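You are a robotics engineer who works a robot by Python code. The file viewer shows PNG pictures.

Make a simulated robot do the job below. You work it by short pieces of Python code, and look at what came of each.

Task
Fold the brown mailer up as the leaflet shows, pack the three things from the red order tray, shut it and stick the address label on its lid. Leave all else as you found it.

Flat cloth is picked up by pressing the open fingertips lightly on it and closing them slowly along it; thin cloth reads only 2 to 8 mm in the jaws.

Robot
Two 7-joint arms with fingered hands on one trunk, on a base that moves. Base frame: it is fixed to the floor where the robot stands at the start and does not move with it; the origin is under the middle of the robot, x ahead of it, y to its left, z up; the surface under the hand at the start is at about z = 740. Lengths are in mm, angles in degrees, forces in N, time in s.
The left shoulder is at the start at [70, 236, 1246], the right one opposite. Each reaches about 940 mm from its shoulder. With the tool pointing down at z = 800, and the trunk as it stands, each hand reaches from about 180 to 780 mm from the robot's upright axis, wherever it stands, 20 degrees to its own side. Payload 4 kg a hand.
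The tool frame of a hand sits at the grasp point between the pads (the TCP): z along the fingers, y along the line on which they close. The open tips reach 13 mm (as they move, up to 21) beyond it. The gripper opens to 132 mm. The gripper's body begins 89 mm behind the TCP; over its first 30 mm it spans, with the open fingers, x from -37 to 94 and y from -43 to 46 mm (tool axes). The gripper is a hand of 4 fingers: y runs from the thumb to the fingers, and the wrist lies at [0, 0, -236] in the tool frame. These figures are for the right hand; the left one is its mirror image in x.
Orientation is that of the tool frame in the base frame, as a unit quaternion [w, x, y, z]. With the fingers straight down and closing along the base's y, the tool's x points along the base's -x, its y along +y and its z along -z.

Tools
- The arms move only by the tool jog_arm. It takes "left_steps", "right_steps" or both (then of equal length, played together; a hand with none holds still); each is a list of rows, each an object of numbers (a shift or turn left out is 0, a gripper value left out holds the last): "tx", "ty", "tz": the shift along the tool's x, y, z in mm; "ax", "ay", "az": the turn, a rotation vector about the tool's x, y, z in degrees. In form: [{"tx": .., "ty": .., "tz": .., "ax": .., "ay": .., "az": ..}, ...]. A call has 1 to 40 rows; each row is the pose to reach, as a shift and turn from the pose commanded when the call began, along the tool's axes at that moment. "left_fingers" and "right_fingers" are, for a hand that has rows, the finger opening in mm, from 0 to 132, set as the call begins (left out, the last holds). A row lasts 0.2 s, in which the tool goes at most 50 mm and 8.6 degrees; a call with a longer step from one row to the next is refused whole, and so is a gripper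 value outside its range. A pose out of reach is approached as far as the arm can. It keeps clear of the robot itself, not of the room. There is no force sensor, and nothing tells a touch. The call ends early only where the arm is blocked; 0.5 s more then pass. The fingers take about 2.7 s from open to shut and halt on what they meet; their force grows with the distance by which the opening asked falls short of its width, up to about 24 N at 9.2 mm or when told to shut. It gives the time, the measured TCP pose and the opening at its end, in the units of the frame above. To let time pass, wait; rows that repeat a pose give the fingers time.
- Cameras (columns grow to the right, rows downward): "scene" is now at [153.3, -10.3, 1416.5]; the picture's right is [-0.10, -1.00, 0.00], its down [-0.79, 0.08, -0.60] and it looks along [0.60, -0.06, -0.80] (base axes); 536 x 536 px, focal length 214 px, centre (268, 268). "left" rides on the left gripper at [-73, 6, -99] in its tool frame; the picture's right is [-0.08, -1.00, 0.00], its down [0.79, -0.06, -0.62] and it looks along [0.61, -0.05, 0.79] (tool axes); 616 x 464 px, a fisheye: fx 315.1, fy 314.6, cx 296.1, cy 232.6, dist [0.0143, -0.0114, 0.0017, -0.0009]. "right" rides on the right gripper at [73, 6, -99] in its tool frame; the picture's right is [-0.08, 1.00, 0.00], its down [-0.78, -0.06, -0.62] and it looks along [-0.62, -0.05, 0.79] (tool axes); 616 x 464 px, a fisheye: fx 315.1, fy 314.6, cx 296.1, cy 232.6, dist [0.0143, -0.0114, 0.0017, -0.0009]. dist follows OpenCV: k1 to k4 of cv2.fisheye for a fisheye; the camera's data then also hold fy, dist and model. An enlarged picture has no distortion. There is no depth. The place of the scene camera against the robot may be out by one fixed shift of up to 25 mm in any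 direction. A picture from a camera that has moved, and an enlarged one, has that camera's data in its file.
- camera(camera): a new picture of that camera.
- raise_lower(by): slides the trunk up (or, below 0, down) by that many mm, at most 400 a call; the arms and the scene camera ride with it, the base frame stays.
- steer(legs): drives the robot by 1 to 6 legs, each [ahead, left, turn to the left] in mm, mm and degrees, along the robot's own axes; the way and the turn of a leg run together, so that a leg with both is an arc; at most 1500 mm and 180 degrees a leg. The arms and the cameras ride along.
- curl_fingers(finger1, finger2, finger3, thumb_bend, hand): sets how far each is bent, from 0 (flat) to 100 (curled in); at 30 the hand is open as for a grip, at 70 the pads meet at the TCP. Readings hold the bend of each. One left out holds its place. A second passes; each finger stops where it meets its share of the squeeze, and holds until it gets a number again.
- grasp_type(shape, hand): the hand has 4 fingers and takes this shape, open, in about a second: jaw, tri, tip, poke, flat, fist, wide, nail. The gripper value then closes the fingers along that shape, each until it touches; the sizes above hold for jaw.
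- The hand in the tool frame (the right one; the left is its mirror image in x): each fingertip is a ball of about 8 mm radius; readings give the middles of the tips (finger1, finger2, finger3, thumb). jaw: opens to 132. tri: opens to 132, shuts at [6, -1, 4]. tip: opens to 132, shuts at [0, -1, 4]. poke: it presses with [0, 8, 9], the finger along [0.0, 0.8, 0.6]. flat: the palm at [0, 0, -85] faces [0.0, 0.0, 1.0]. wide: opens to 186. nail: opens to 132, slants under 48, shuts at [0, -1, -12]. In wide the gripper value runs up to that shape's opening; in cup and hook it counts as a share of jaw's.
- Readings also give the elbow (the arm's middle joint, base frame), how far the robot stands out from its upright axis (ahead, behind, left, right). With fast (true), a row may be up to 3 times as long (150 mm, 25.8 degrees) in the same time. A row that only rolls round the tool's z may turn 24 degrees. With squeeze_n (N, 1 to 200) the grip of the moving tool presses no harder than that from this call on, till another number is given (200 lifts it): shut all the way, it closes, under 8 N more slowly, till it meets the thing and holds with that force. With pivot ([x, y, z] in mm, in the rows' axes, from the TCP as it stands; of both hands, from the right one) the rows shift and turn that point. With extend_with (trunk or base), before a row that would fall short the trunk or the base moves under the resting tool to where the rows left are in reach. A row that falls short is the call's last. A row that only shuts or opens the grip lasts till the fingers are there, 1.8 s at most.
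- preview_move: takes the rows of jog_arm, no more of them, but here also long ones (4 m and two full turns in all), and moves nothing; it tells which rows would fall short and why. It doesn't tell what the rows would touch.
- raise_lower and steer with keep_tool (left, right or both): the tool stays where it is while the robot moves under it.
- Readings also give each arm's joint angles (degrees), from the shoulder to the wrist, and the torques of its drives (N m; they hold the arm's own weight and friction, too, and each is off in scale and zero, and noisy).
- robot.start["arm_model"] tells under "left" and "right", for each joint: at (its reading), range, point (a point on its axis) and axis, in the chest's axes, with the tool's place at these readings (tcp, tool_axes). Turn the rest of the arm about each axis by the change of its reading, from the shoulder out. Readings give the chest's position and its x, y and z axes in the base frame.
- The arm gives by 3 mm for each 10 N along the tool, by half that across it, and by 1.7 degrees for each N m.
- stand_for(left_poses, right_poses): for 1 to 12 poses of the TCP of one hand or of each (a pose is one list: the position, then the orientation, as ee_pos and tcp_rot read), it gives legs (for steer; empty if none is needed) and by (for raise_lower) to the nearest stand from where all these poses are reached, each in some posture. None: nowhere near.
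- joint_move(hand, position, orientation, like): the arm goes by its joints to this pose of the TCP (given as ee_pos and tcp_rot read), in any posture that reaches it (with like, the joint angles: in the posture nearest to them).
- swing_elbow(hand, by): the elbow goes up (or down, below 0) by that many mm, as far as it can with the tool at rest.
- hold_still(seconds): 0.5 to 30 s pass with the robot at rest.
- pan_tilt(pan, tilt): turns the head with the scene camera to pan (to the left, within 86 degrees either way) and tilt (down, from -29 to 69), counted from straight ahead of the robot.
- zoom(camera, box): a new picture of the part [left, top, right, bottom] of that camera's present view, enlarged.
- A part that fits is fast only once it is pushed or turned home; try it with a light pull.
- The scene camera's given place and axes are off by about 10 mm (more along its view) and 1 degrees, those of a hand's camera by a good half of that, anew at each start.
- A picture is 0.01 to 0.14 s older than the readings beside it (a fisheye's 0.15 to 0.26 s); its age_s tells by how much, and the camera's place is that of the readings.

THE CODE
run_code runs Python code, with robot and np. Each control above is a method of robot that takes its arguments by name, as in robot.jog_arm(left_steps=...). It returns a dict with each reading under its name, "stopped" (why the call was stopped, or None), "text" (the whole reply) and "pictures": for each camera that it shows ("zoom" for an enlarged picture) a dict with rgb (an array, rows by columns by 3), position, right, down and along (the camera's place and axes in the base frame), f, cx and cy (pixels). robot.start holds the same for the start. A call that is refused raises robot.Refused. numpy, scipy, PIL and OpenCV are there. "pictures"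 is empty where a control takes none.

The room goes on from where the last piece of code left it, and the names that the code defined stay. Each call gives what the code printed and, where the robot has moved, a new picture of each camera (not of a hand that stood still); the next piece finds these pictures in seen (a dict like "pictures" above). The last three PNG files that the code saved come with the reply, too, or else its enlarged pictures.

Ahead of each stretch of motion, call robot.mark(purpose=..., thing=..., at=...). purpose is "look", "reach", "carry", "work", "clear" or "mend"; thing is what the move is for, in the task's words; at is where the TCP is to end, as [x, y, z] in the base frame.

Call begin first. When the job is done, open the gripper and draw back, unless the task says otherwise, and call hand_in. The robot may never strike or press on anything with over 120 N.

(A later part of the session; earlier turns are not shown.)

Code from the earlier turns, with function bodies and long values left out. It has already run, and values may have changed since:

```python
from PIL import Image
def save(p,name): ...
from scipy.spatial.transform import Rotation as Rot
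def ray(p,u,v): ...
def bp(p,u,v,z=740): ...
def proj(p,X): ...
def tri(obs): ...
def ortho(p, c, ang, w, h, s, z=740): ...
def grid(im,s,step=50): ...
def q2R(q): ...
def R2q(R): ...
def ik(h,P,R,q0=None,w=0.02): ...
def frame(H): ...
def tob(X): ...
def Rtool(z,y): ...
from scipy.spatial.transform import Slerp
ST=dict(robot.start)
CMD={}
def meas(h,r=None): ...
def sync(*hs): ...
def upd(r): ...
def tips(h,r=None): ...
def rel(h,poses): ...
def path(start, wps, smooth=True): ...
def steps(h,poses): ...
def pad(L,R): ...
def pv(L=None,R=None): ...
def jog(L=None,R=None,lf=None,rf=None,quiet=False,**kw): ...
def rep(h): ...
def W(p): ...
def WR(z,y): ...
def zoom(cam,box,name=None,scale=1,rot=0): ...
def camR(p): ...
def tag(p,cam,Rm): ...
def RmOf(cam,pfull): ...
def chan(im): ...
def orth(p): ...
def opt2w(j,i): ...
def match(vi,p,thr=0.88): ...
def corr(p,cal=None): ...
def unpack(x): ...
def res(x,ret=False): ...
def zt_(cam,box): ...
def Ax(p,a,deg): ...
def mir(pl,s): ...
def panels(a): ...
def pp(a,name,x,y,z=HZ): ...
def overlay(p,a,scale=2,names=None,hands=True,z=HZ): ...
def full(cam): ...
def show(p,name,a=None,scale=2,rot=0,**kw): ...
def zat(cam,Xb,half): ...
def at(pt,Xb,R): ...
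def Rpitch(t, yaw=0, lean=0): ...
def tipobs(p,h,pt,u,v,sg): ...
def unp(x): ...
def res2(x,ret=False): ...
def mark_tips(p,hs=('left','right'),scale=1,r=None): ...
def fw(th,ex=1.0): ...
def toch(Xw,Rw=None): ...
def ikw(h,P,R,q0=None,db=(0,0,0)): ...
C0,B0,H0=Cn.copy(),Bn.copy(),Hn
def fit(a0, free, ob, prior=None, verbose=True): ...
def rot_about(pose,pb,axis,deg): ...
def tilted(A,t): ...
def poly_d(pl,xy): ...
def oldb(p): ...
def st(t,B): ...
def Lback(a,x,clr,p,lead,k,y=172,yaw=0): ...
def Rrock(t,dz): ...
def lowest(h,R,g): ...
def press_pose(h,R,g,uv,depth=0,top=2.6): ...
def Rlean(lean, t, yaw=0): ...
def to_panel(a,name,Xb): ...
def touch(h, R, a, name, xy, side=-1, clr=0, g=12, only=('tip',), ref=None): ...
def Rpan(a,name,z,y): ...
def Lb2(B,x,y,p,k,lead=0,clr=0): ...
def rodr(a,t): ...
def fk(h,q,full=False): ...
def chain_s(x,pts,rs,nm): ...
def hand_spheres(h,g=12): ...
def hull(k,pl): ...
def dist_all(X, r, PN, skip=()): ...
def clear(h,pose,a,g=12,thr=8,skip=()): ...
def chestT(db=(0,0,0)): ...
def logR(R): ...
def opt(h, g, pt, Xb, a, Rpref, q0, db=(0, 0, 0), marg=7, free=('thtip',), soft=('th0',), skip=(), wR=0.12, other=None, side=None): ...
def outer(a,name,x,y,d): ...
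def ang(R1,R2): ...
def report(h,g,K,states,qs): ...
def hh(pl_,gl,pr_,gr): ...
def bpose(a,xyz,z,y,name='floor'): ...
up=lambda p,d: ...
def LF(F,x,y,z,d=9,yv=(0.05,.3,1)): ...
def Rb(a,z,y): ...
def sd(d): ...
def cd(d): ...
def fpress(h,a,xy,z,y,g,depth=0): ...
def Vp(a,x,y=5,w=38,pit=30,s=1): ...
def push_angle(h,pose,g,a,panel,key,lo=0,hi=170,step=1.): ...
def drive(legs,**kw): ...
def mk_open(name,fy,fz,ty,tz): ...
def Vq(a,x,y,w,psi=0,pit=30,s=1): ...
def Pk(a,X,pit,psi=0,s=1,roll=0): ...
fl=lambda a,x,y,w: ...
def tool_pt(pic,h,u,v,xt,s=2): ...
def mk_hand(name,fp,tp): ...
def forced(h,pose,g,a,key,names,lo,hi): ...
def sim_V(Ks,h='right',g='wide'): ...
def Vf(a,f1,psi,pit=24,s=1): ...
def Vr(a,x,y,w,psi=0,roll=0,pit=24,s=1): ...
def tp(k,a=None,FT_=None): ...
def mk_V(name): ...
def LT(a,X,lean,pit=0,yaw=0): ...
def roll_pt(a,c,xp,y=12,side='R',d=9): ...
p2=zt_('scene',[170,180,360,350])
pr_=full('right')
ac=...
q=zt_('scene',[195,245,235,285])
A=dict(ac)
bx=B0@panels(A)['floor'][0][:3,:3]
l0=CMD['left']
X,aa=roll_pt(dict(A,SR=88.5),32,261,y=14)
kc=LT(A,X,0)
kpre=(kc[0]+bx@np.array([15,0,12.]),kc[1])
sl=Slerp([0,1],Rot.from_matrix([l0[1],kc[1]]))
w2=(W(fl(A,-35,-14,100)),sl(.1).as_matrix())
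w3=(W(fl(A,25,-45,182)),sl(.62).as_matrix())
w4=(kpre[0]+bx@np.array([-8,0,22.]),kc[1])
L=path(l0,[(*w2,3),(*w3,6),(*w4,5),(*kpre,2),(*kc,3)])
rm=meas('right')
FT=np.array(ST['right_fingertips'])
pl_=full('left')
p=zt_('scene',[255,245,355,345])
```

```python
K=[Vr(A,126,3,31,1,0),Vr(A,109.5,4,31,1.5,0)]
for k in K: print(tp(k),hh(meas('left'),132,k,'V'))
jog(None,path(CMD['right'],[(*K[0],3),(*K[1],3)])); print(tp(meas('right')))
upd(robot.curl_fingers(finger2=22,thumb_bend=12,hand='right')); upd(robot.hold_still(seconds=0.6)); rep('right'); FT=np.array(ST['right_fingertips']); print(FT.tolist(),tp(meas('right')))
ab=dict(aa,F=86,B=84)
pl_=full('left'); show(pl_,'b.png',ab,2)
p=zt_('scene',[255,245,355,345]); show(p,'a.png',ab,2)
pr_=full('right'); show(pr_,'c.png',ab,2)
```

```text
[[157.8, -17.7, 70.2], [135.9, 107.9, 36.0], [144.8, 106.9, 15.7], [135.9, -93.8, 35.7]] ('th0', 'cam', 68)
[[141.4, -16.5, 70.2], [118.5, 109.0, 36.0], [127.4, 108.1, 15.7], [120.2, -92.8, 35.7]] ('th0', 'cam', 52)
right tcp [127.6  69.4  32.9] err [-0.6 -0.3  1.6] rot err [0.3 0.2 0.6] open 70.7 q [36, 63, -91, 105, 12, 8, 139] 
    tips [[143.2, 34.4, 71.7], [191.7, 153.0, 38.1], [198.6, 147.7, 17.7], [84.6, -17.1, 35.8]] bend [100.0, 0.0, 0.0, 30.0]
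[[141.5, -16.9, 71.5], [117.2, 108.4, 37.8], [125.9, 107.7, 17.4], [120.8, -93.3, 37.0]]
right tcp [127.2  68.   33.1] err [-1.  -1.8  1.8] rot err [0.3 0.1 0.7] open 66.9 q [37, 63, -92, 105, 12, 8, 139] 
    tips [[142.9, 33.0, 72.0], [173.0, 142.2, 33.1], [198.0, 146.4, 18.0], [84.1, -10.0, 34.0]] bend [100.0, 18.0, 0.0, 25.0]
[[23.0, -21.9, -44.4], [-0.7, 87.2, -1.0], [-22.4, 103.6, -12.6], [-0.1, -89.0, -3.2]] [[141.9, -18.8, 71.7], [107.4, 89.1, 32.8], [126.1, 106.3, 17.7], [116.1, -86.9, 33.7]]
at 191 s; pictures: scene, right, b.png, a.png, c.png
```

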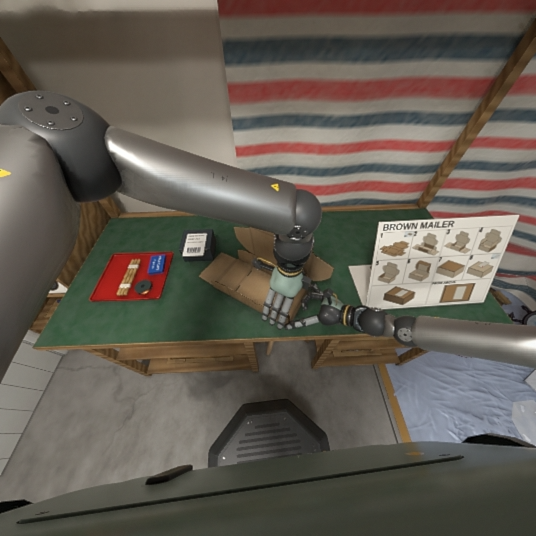

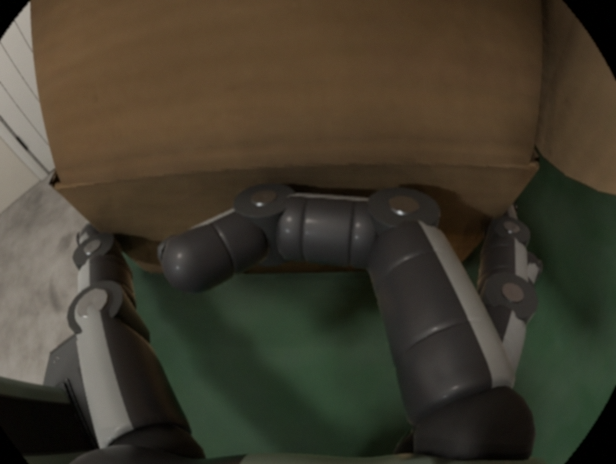

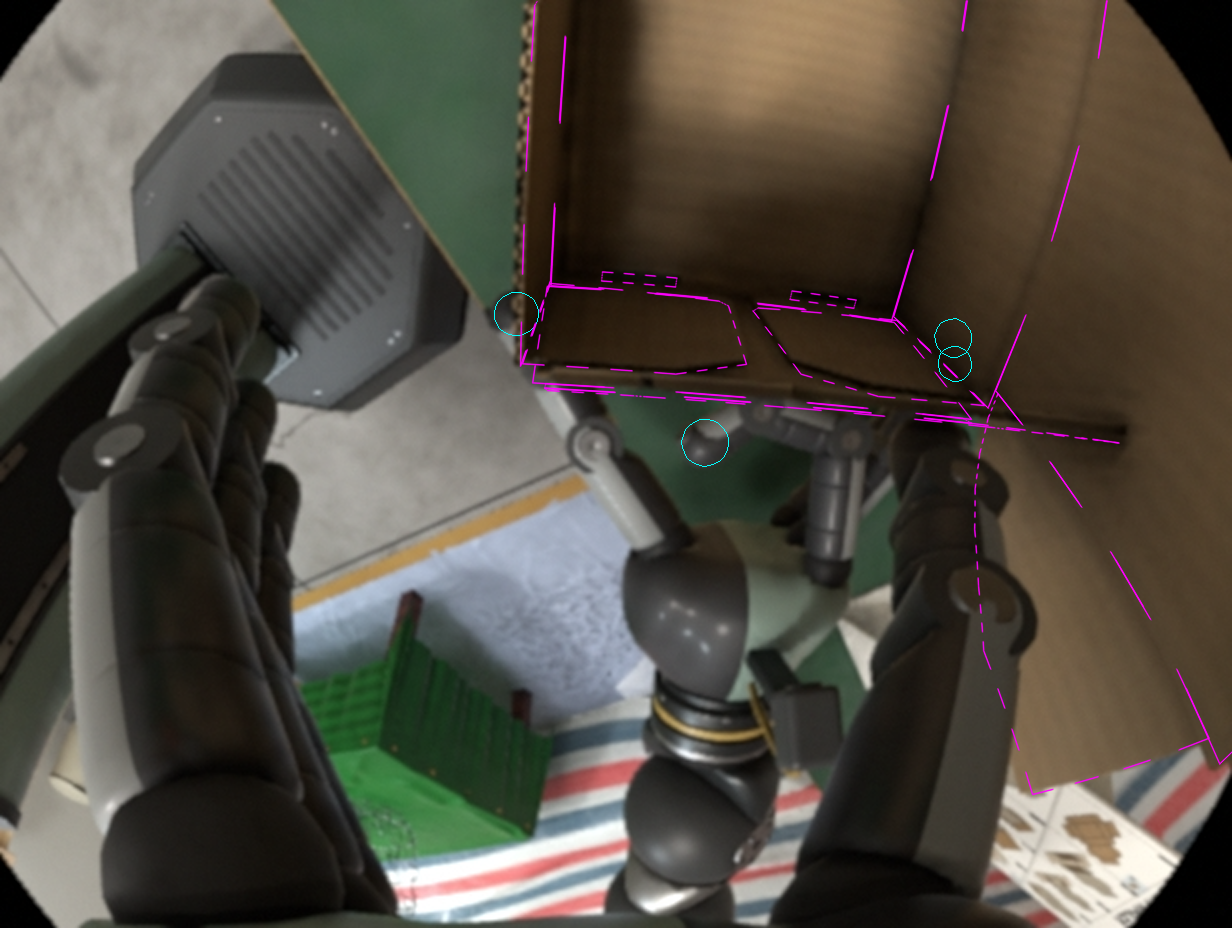

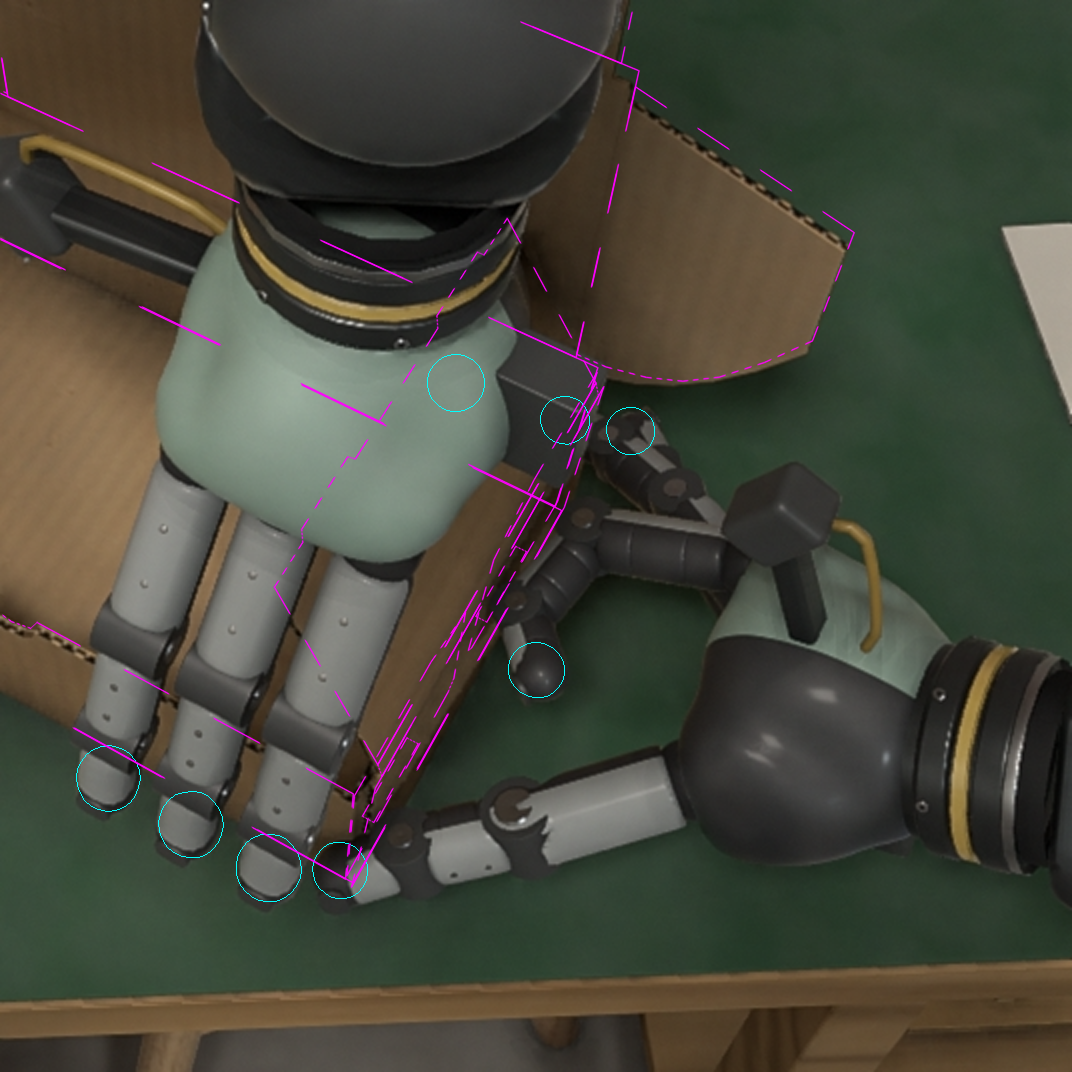

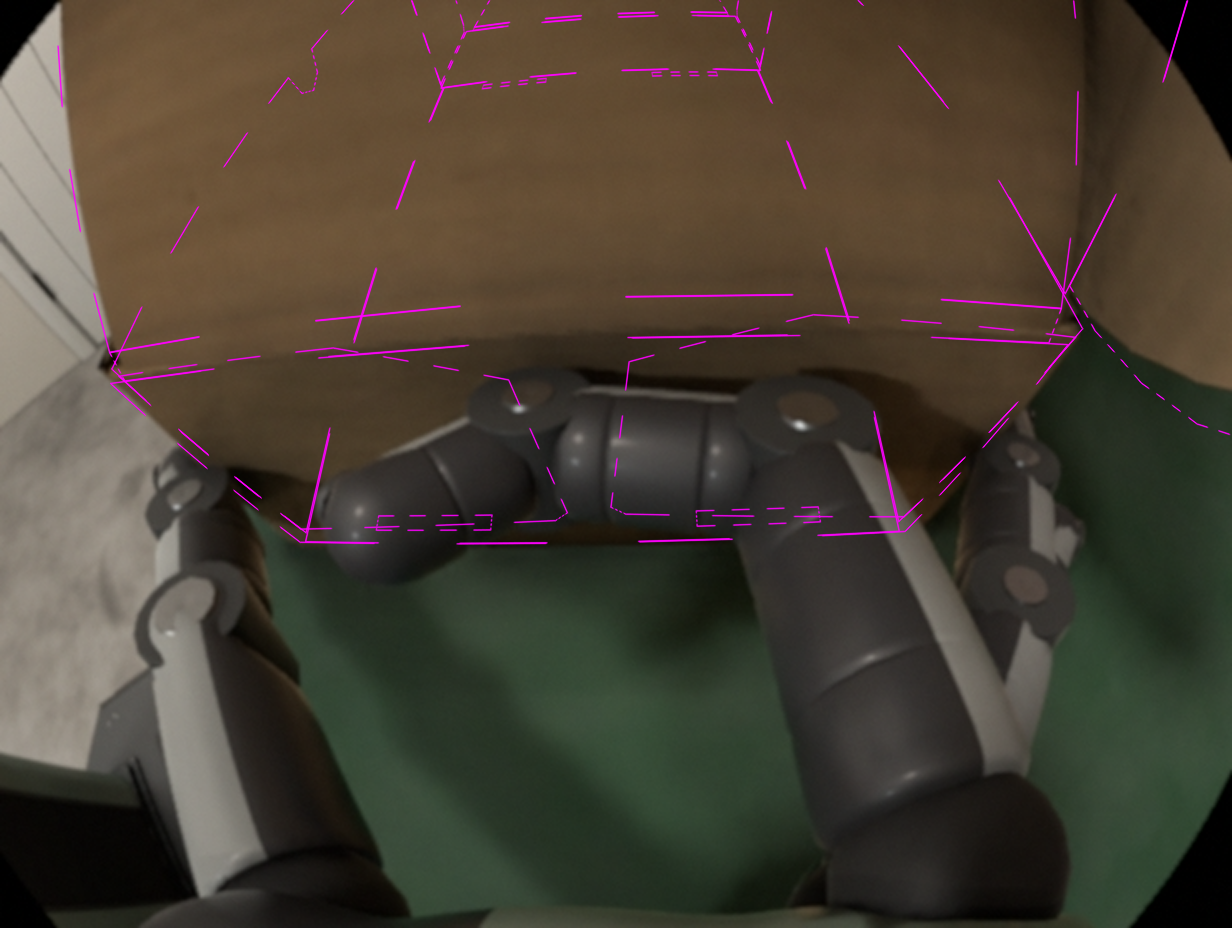

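```python
A=dict(A,SR=89,F=84.5,B=85.5,eFR=90,eBR=90)
K=[LT(A,roll_pt(A,c,xp,y=14)[0],ln) for c,xp,ln in [(48,258,0),(64,255,1),(80,253,3),(96,252,5),(112,252,8)]]
robot.mark(purpose='work',thing='right inner panel of the mailer',at=K[-1][0].round().tolist())
jog(path(CMD['left'],[(*k,2) for k in K])); rep('right')
aa=roll_pt(A,112,252)[1]
pl_=full('left'); show(pl_,'b.png',aa,2)
pr_=full('right'); show(pr_,'c.png',aa,2)
p=zt_('scene',[180,215,355,350]); show(p,'a.png',aa,2)
```

```text
left tcp [47.8 42.7 76.5] err [-2.5  0.9  0.8] rot err [0.2 0.2 0.1] open 132.0 q [96, 2, -120, 90, -54, 10, -38] 
    tips [[-11.1, -7.2, 67.3], [8.7, -20.4, 71.4], [27.0, -32.1, 74.0], [89.8, 106.2, 72.4]] bend [30.0, 30.0, 30.0, 30.0]
right tcp [127.2  68.   33.1] err [-1.  -1.8  1.8] rot err [0.3 0.2 0.9] open 66.9 q [37, 63, -92, 105, 12, 8, 139] 
    tips [[143.0, 33.0, 71.9], [172.7, 142.3, 33.2], [199.4, 146.0, 18.0], [84.4, -10.1, 34.0]] bend [100.0, 18.0, 0.0, 24.0]
at 194 s; pictures: scene, left, b.png, c.png, a.png
```

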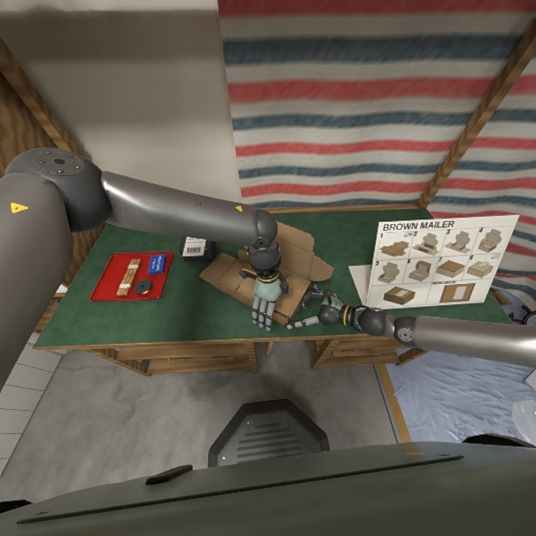

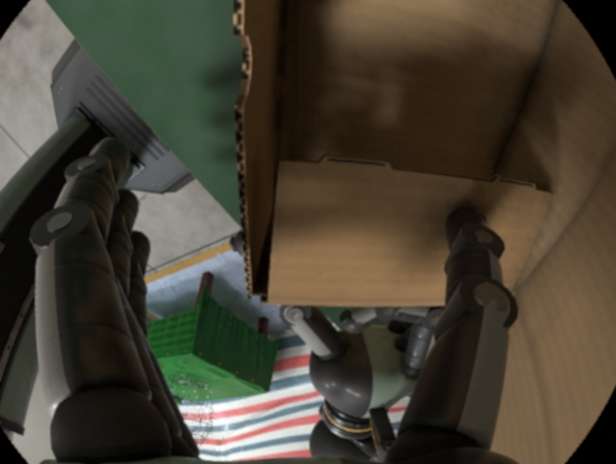

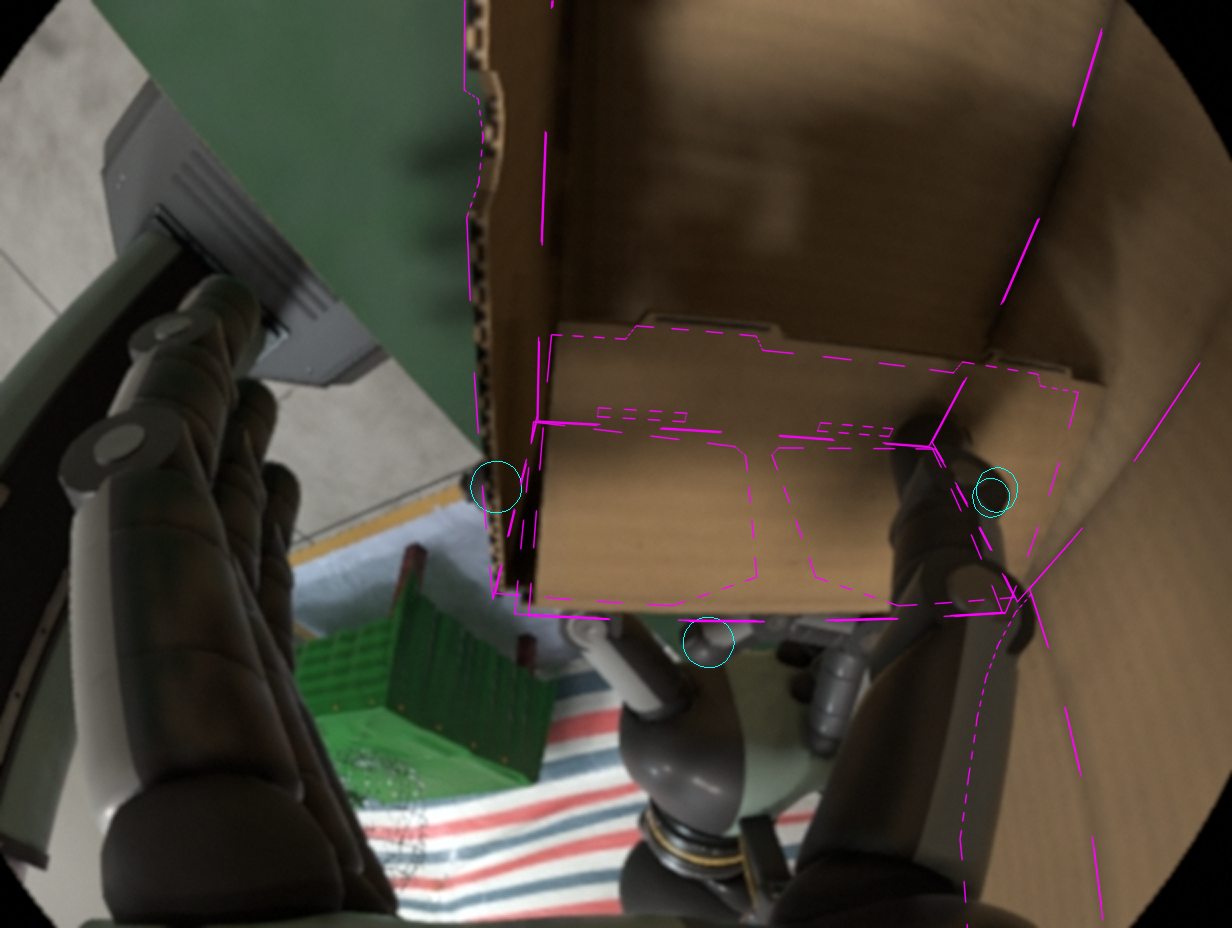

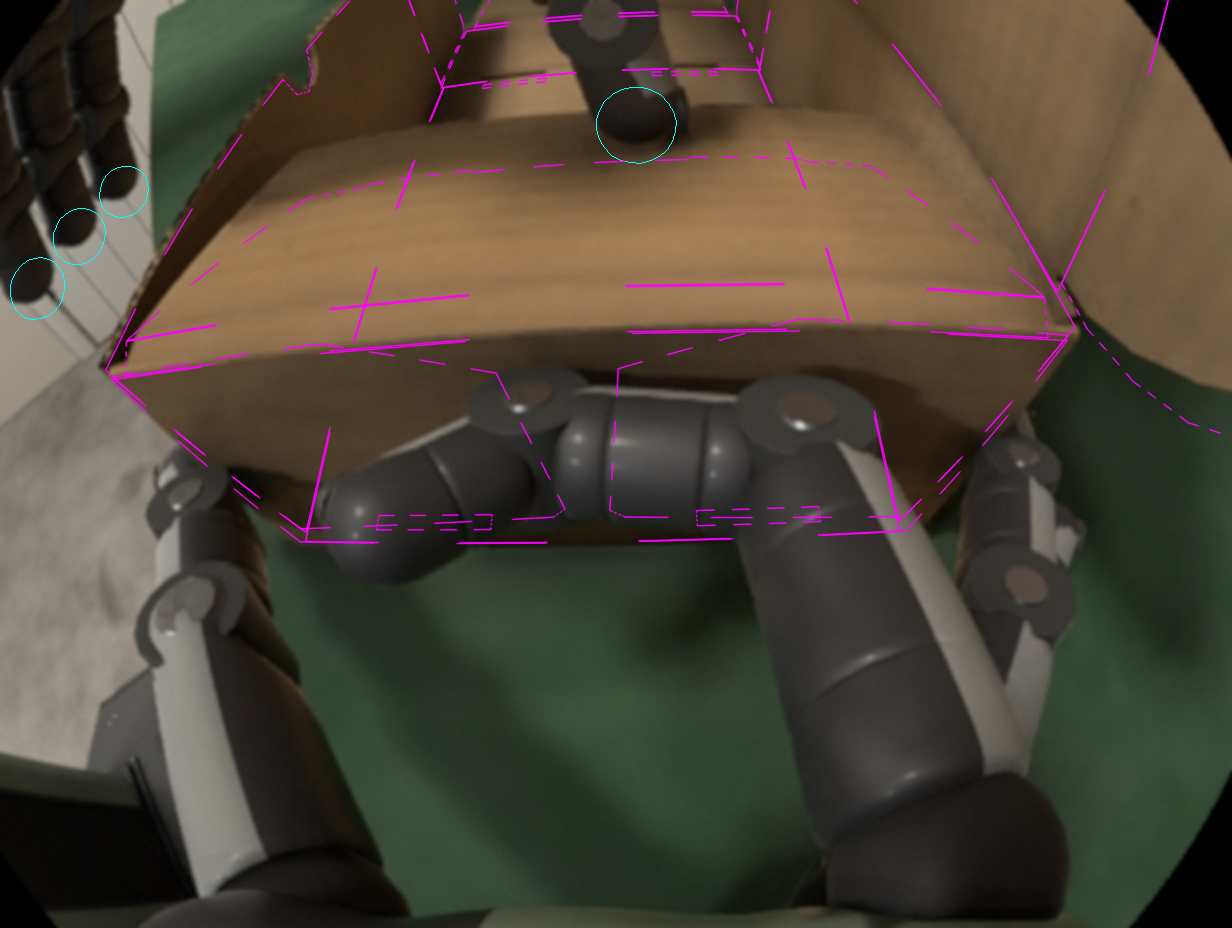

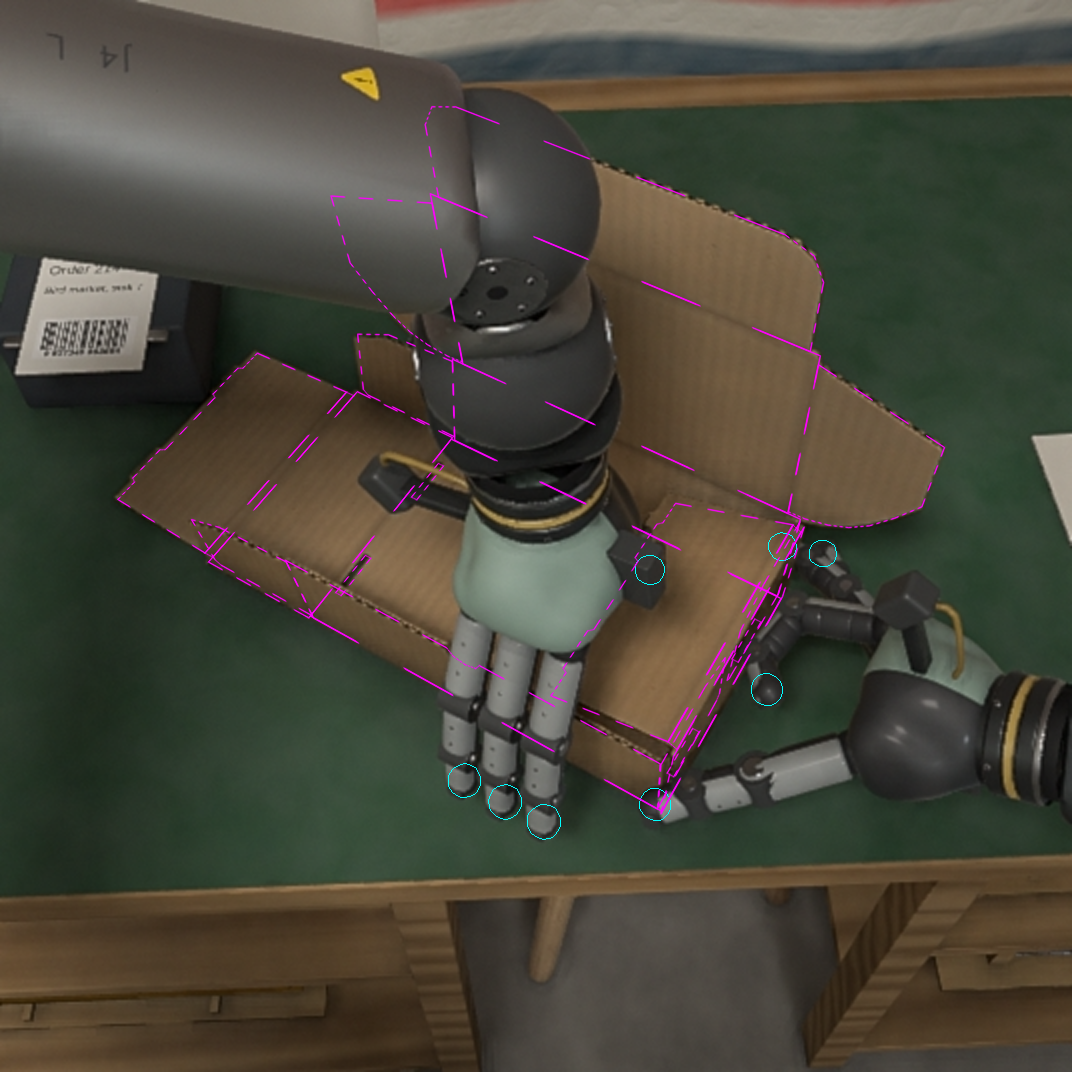

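```python
K=[LT(A,roll_pt(A,c,xp,y=14)[0],ln) for c,xp,ln in [(128,252,10),(143,252,12),(156,252,14),(167,252,15)]]
jog(path(CMD['left'],[(*k,2) for k in K])); rep('right')
aa=roll_pt(A,165,252)[1]
pl_=full('left'); show(pl_,'b.png',None,2)
q=zt_('left',[250,180,480,330]); show(q,'a.png',aa,2)
```

```text
left tcp [71.1 28.4 33.2] err [-3.3  2.3 -0. ] rot err [0.1 0.1 0.4] open 130.6 q [89, 2, -120, 86, -48, 11, -42] 
    tips [[13.5, -22.5, 21.4], [32.8, -35.2, 28.3], [50.7, -46.6, 33.7], [112.3, 92.2, 29.9]] bend [30.0, 30.0, 30.0, 31.0]
right tcp [127.1  67.9  33. ] err [-1.1 -1.9  1.7] rot err [0.3 0.2 0.9] open 66.9 q [37, 63, -92, 105, 12, 8, 139] 
    tips [[142.9, 32.9, 71.8], [172.6, 142.3, 33.1], [199.3, 145.9, 17.9], [84.2, -10.2, 33.9]] bend [100.0, 18.0, 0.0, 24.0]
at 196 s; pictures: scene, left, b.png, a.png
```

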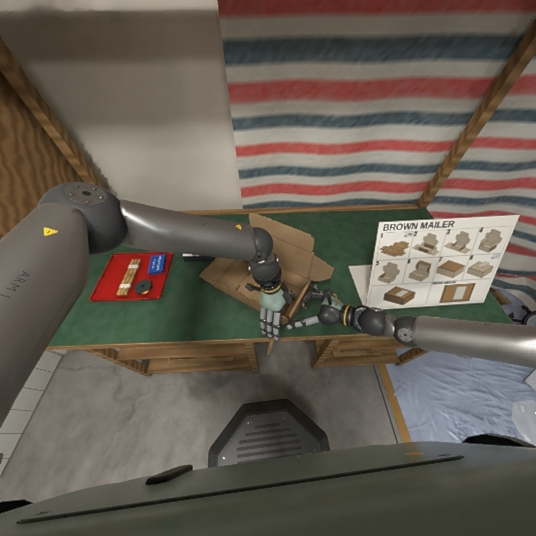

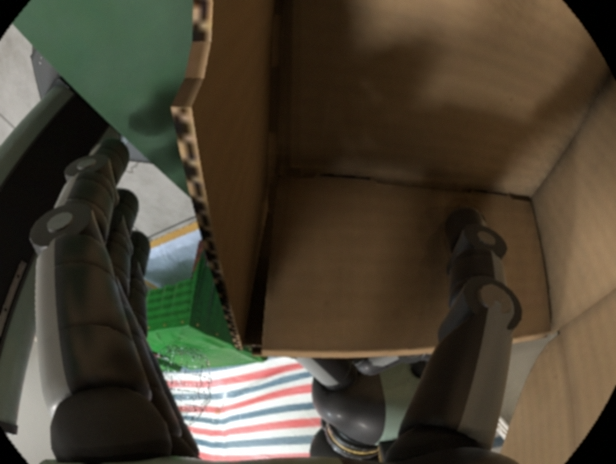

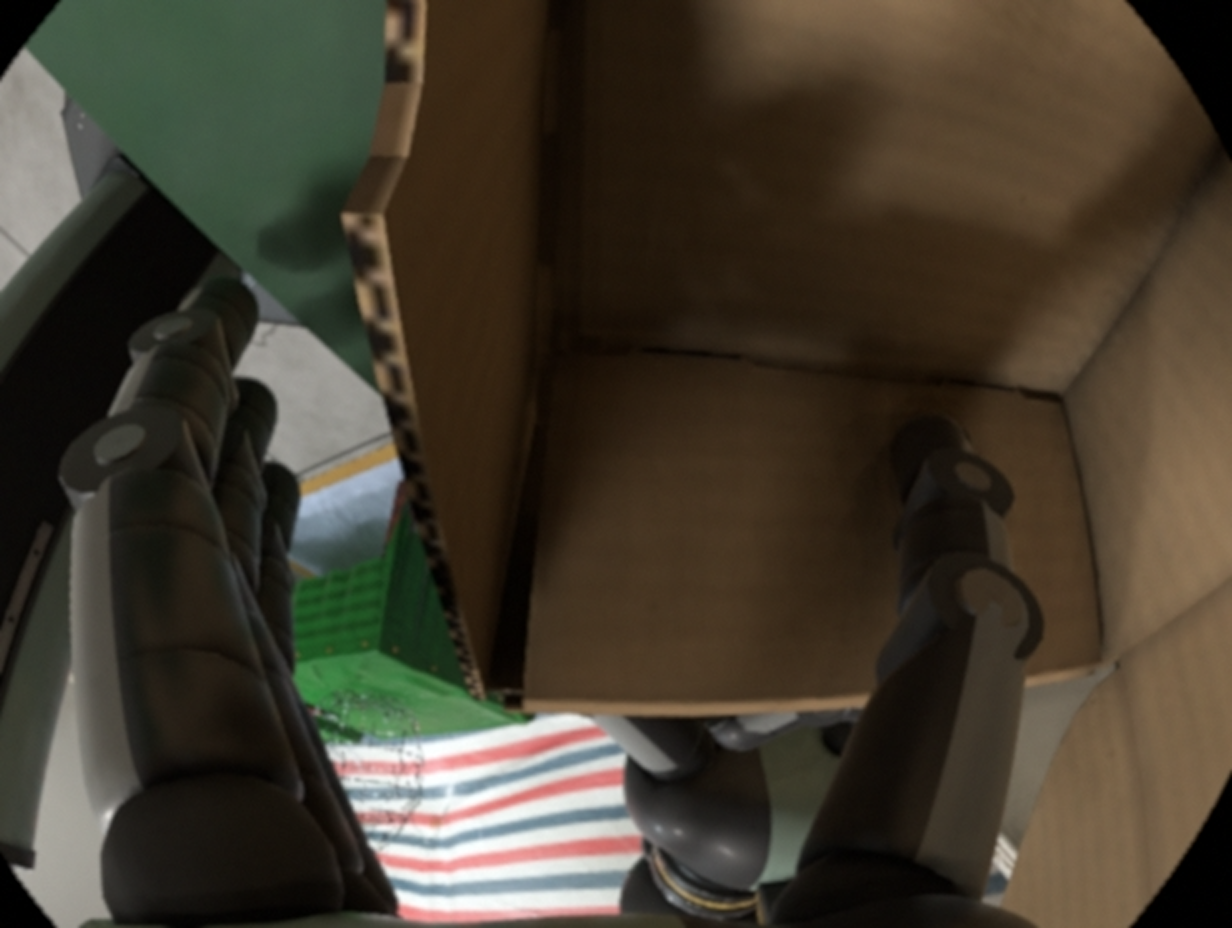

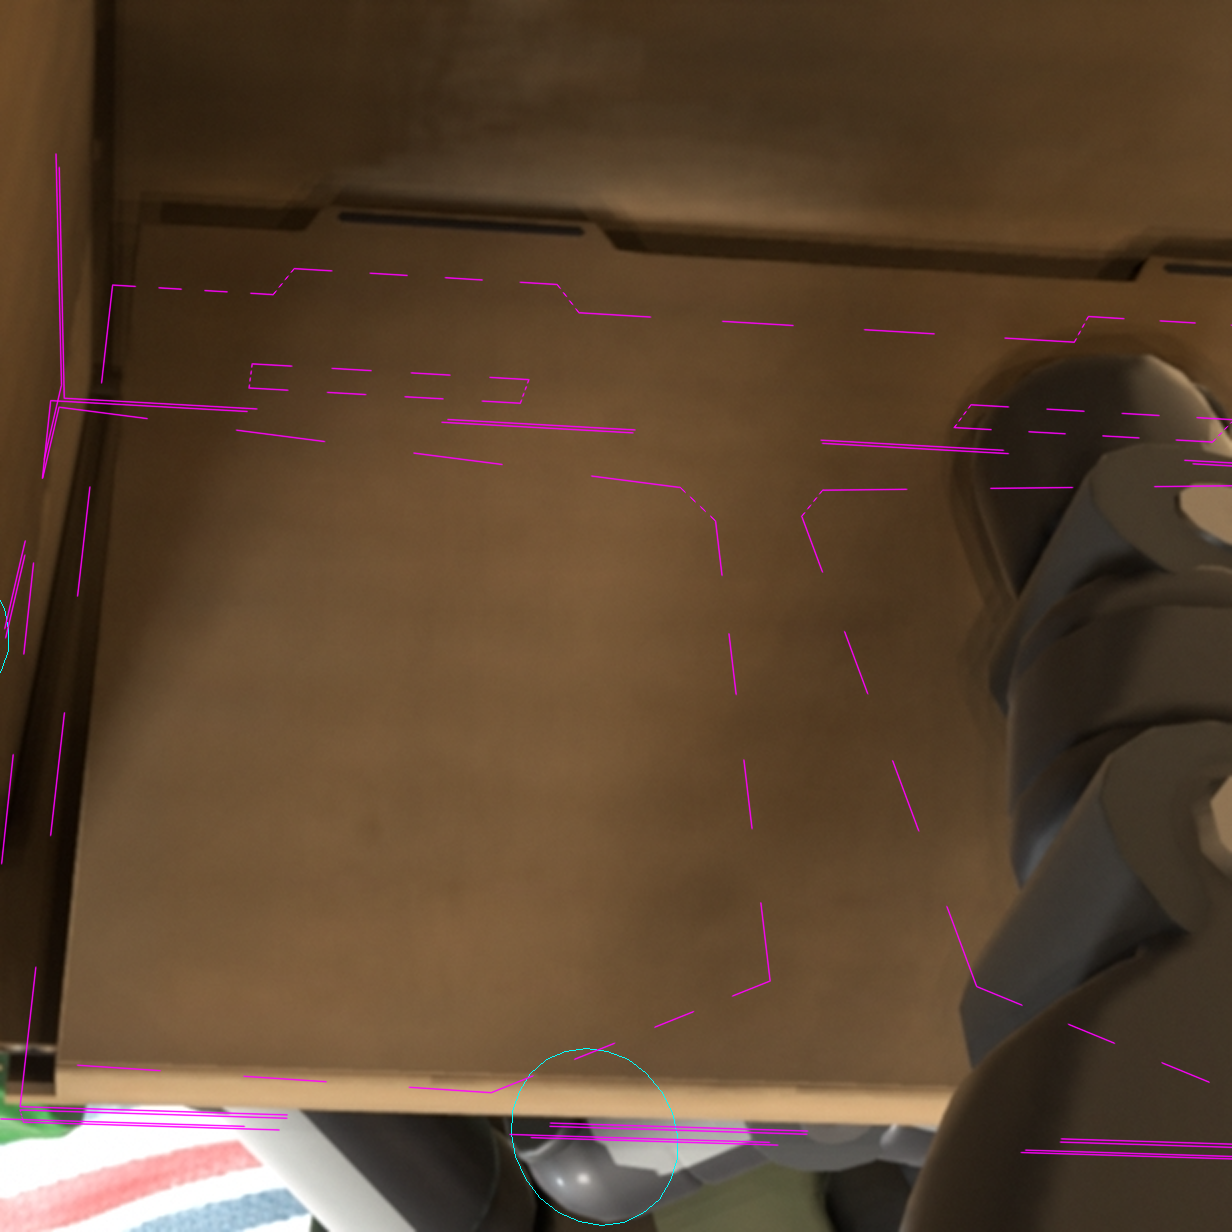

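```python
print(tp(meas('left'),FT_=np.array(ST['left_fingertips'])))
K=[LT(A,fl(A,97,14,26.5),15),LT(A,fl(A,104.5,14,25.5),15)]
jog(path(CMD['left'],[(*K[0],2),(*K[1],3)])); rep('right'); print(tp(meas('left'),FT_=np.array(ST['left_fingertips'])))
aa=roll_pt(A,180,252)[1]
pl_=full('left'); show(pl_,'b.png',None,2)
q=zt_('left',[250,160,480,330]); show(q,'a.png',aa,2)
pr_=full('right'); show(pr_,'c.png',aa,2)
```

```text
[[63.8, -135.9, 21.1], [86.9, -136.0, 28.0], [108.1, -135.8, 33.4], [83.9, 14.1, 29.6]]
left tcp [80.5 24.  29.5] err [-6.6  6.2 -0.2] rot err [0.7 0.1 2.1] open 132.1 q [88, 1, -119, 86, -49, 9, -39] 
    tips [[24.5, -28.4, 17.2], [44.2, -40.7, 24.0], [62.4, -51.6, 29.2], [121.0, 88.5, 27.0]] bend [30.0, 30.0, 30.0, 27.0]
right tcp [131.5  69.3  31.5] err [ 3.3 -0.4  0.2] rot err [ 0.7  0.1 -0.4] open 72.7 q [36, 64, -91, 105, 13, 7, 138] 
    tips [[147.7, 33.1, 70.0], [177.8, 141.8, 32.8], [205.4, 145.8, 17.0], [88.1, -19.8, 34.9]] bend [100.0, 18.0, 0.0, 26.0]
[[76.2, -134.9, 16.9], [99.4, -134.4, 23.7], [120.6, -133.6, 28.9], [93.3, 15.8, 26.7]]
at 197 s; pictures: scene, right, left, b.png, a.png, c.png
```

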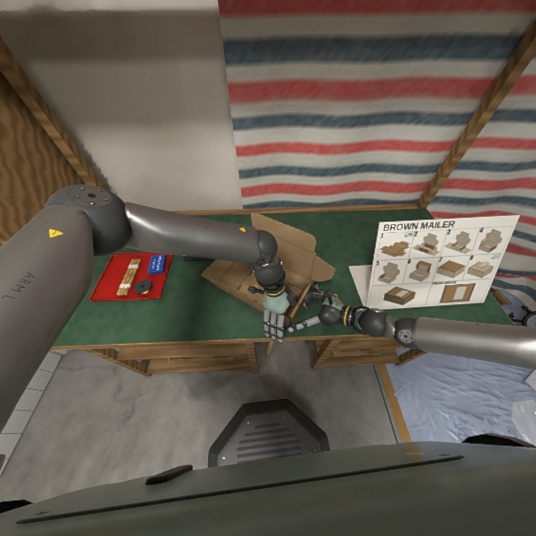

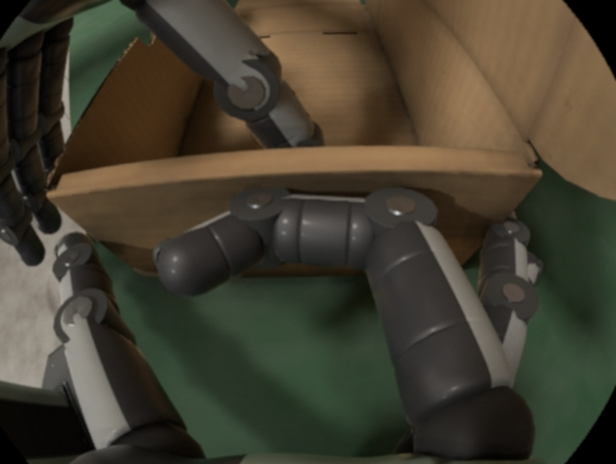

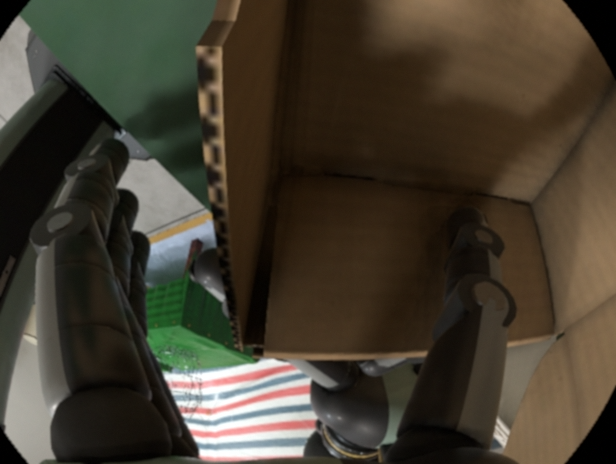

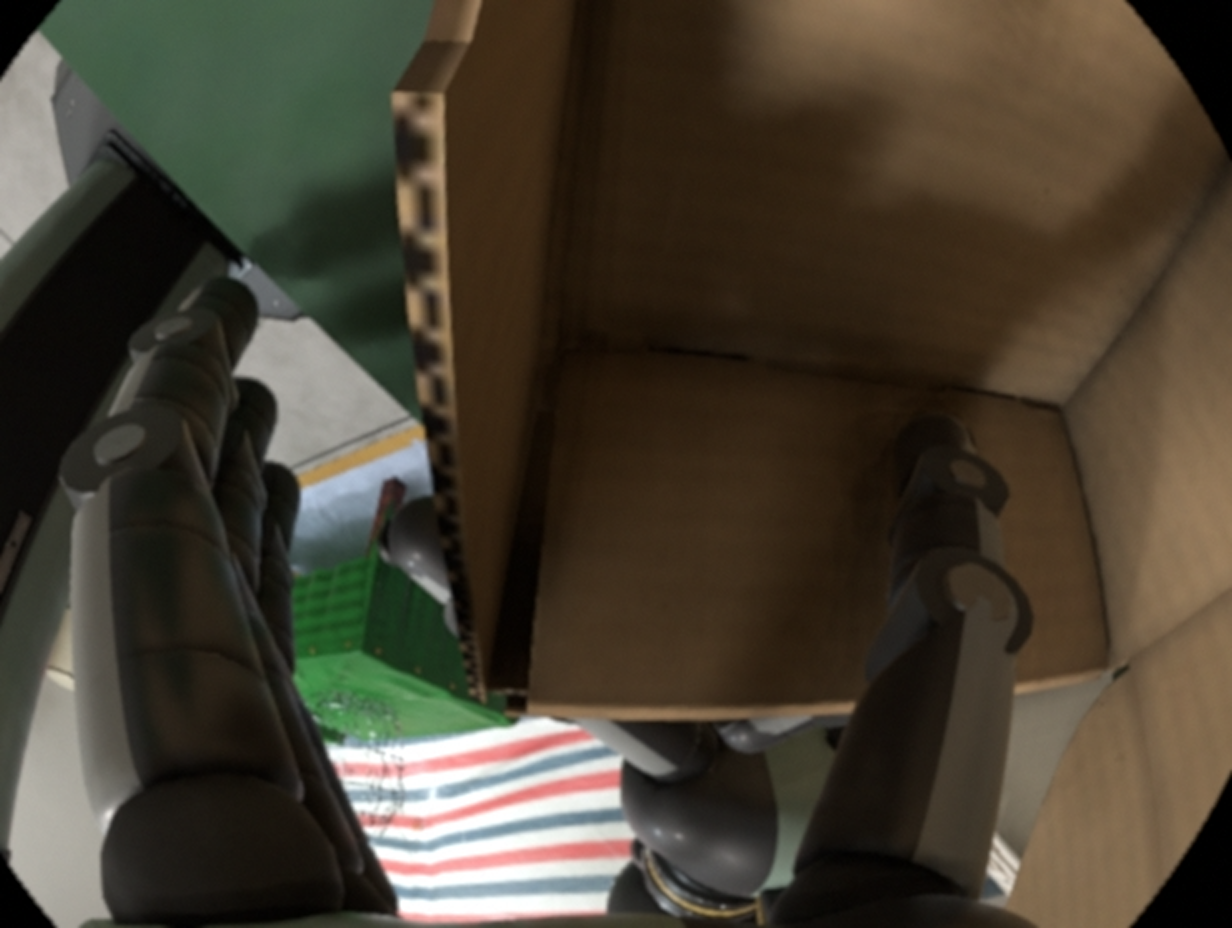

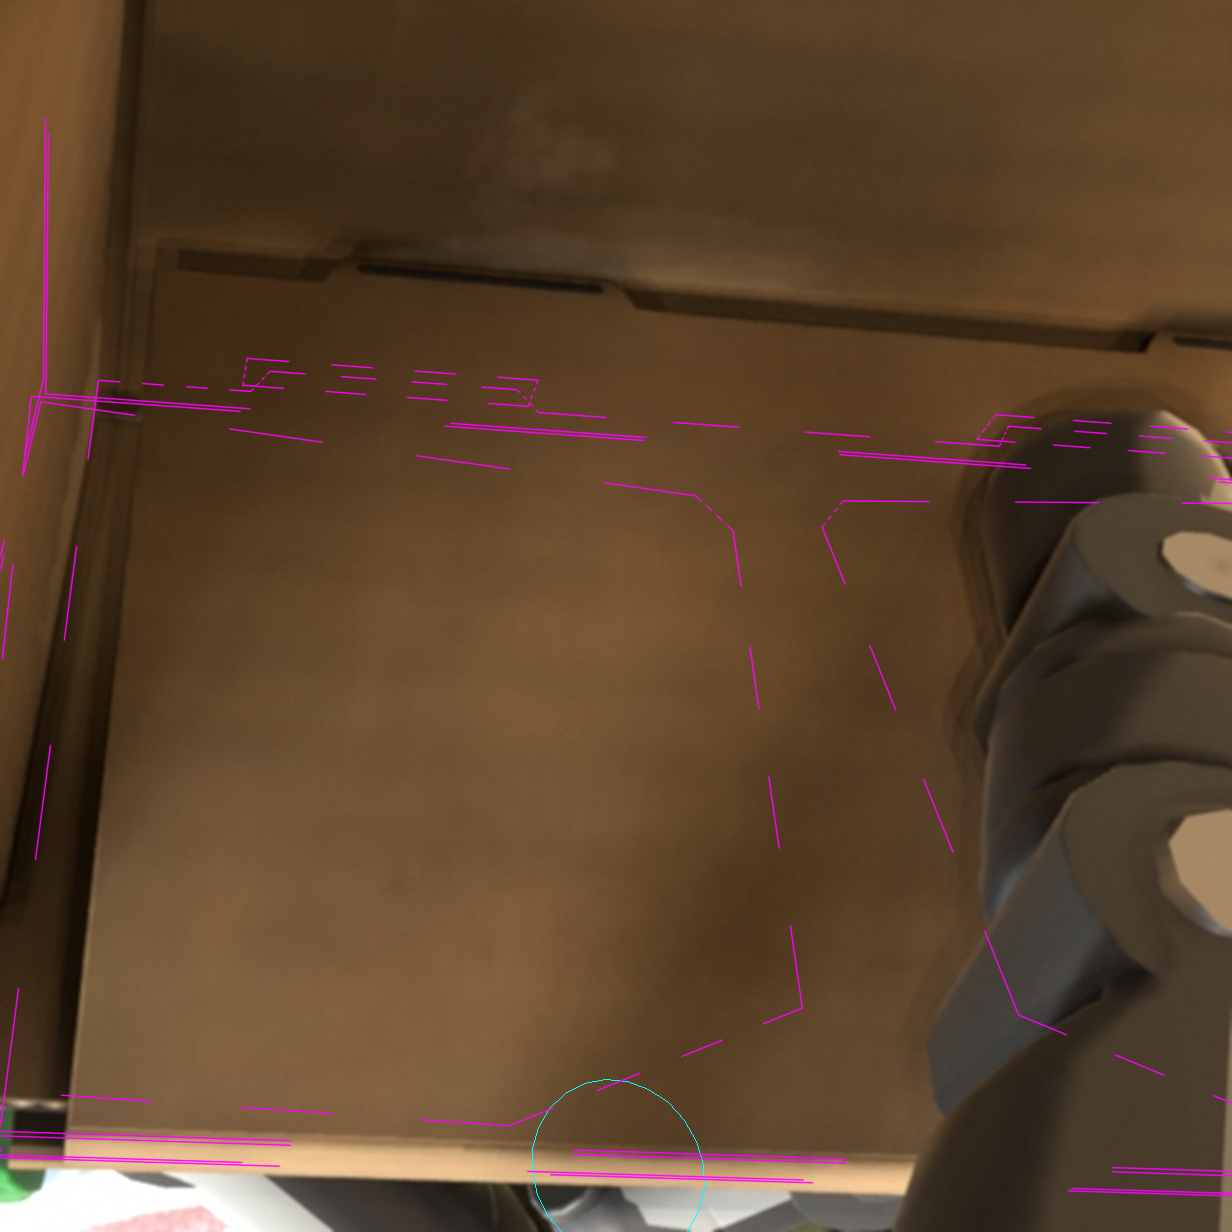

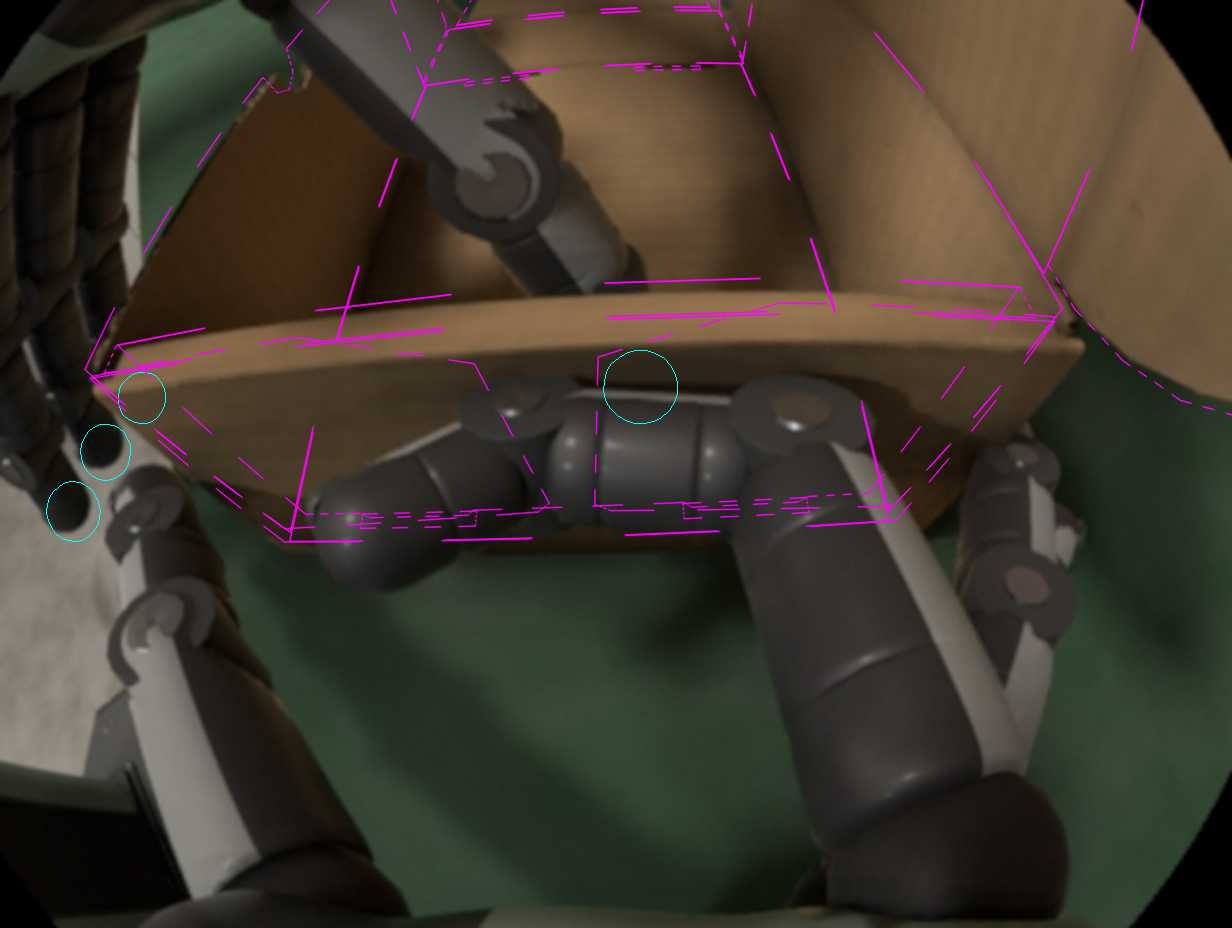

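```python
q1=zt_('left',[300,150,400,200]); Image.fromarray(np.clip((q1['rgb']/255.)**0.6*255,0,255).astype(np.uint8)).resize((1232,1232),Image.BICUBIC).save('a.png')
q2=zt_('left',[220,310,300,390]); Image.fromarray(np.clip((q2['rgb']/255.)**0.6*255,0,255).astype(np.uint8)).resize((1232,1232),Image.BICUBIC).save('b.png')
p2=zt_('scene',[180,215,355,350]); show(p2,'c.png',aa,2)
print(q1['rgb'].shape)
```

```text
(616, 616, 3)
at 197 s; pictures: a.png, b.png, c.png
```

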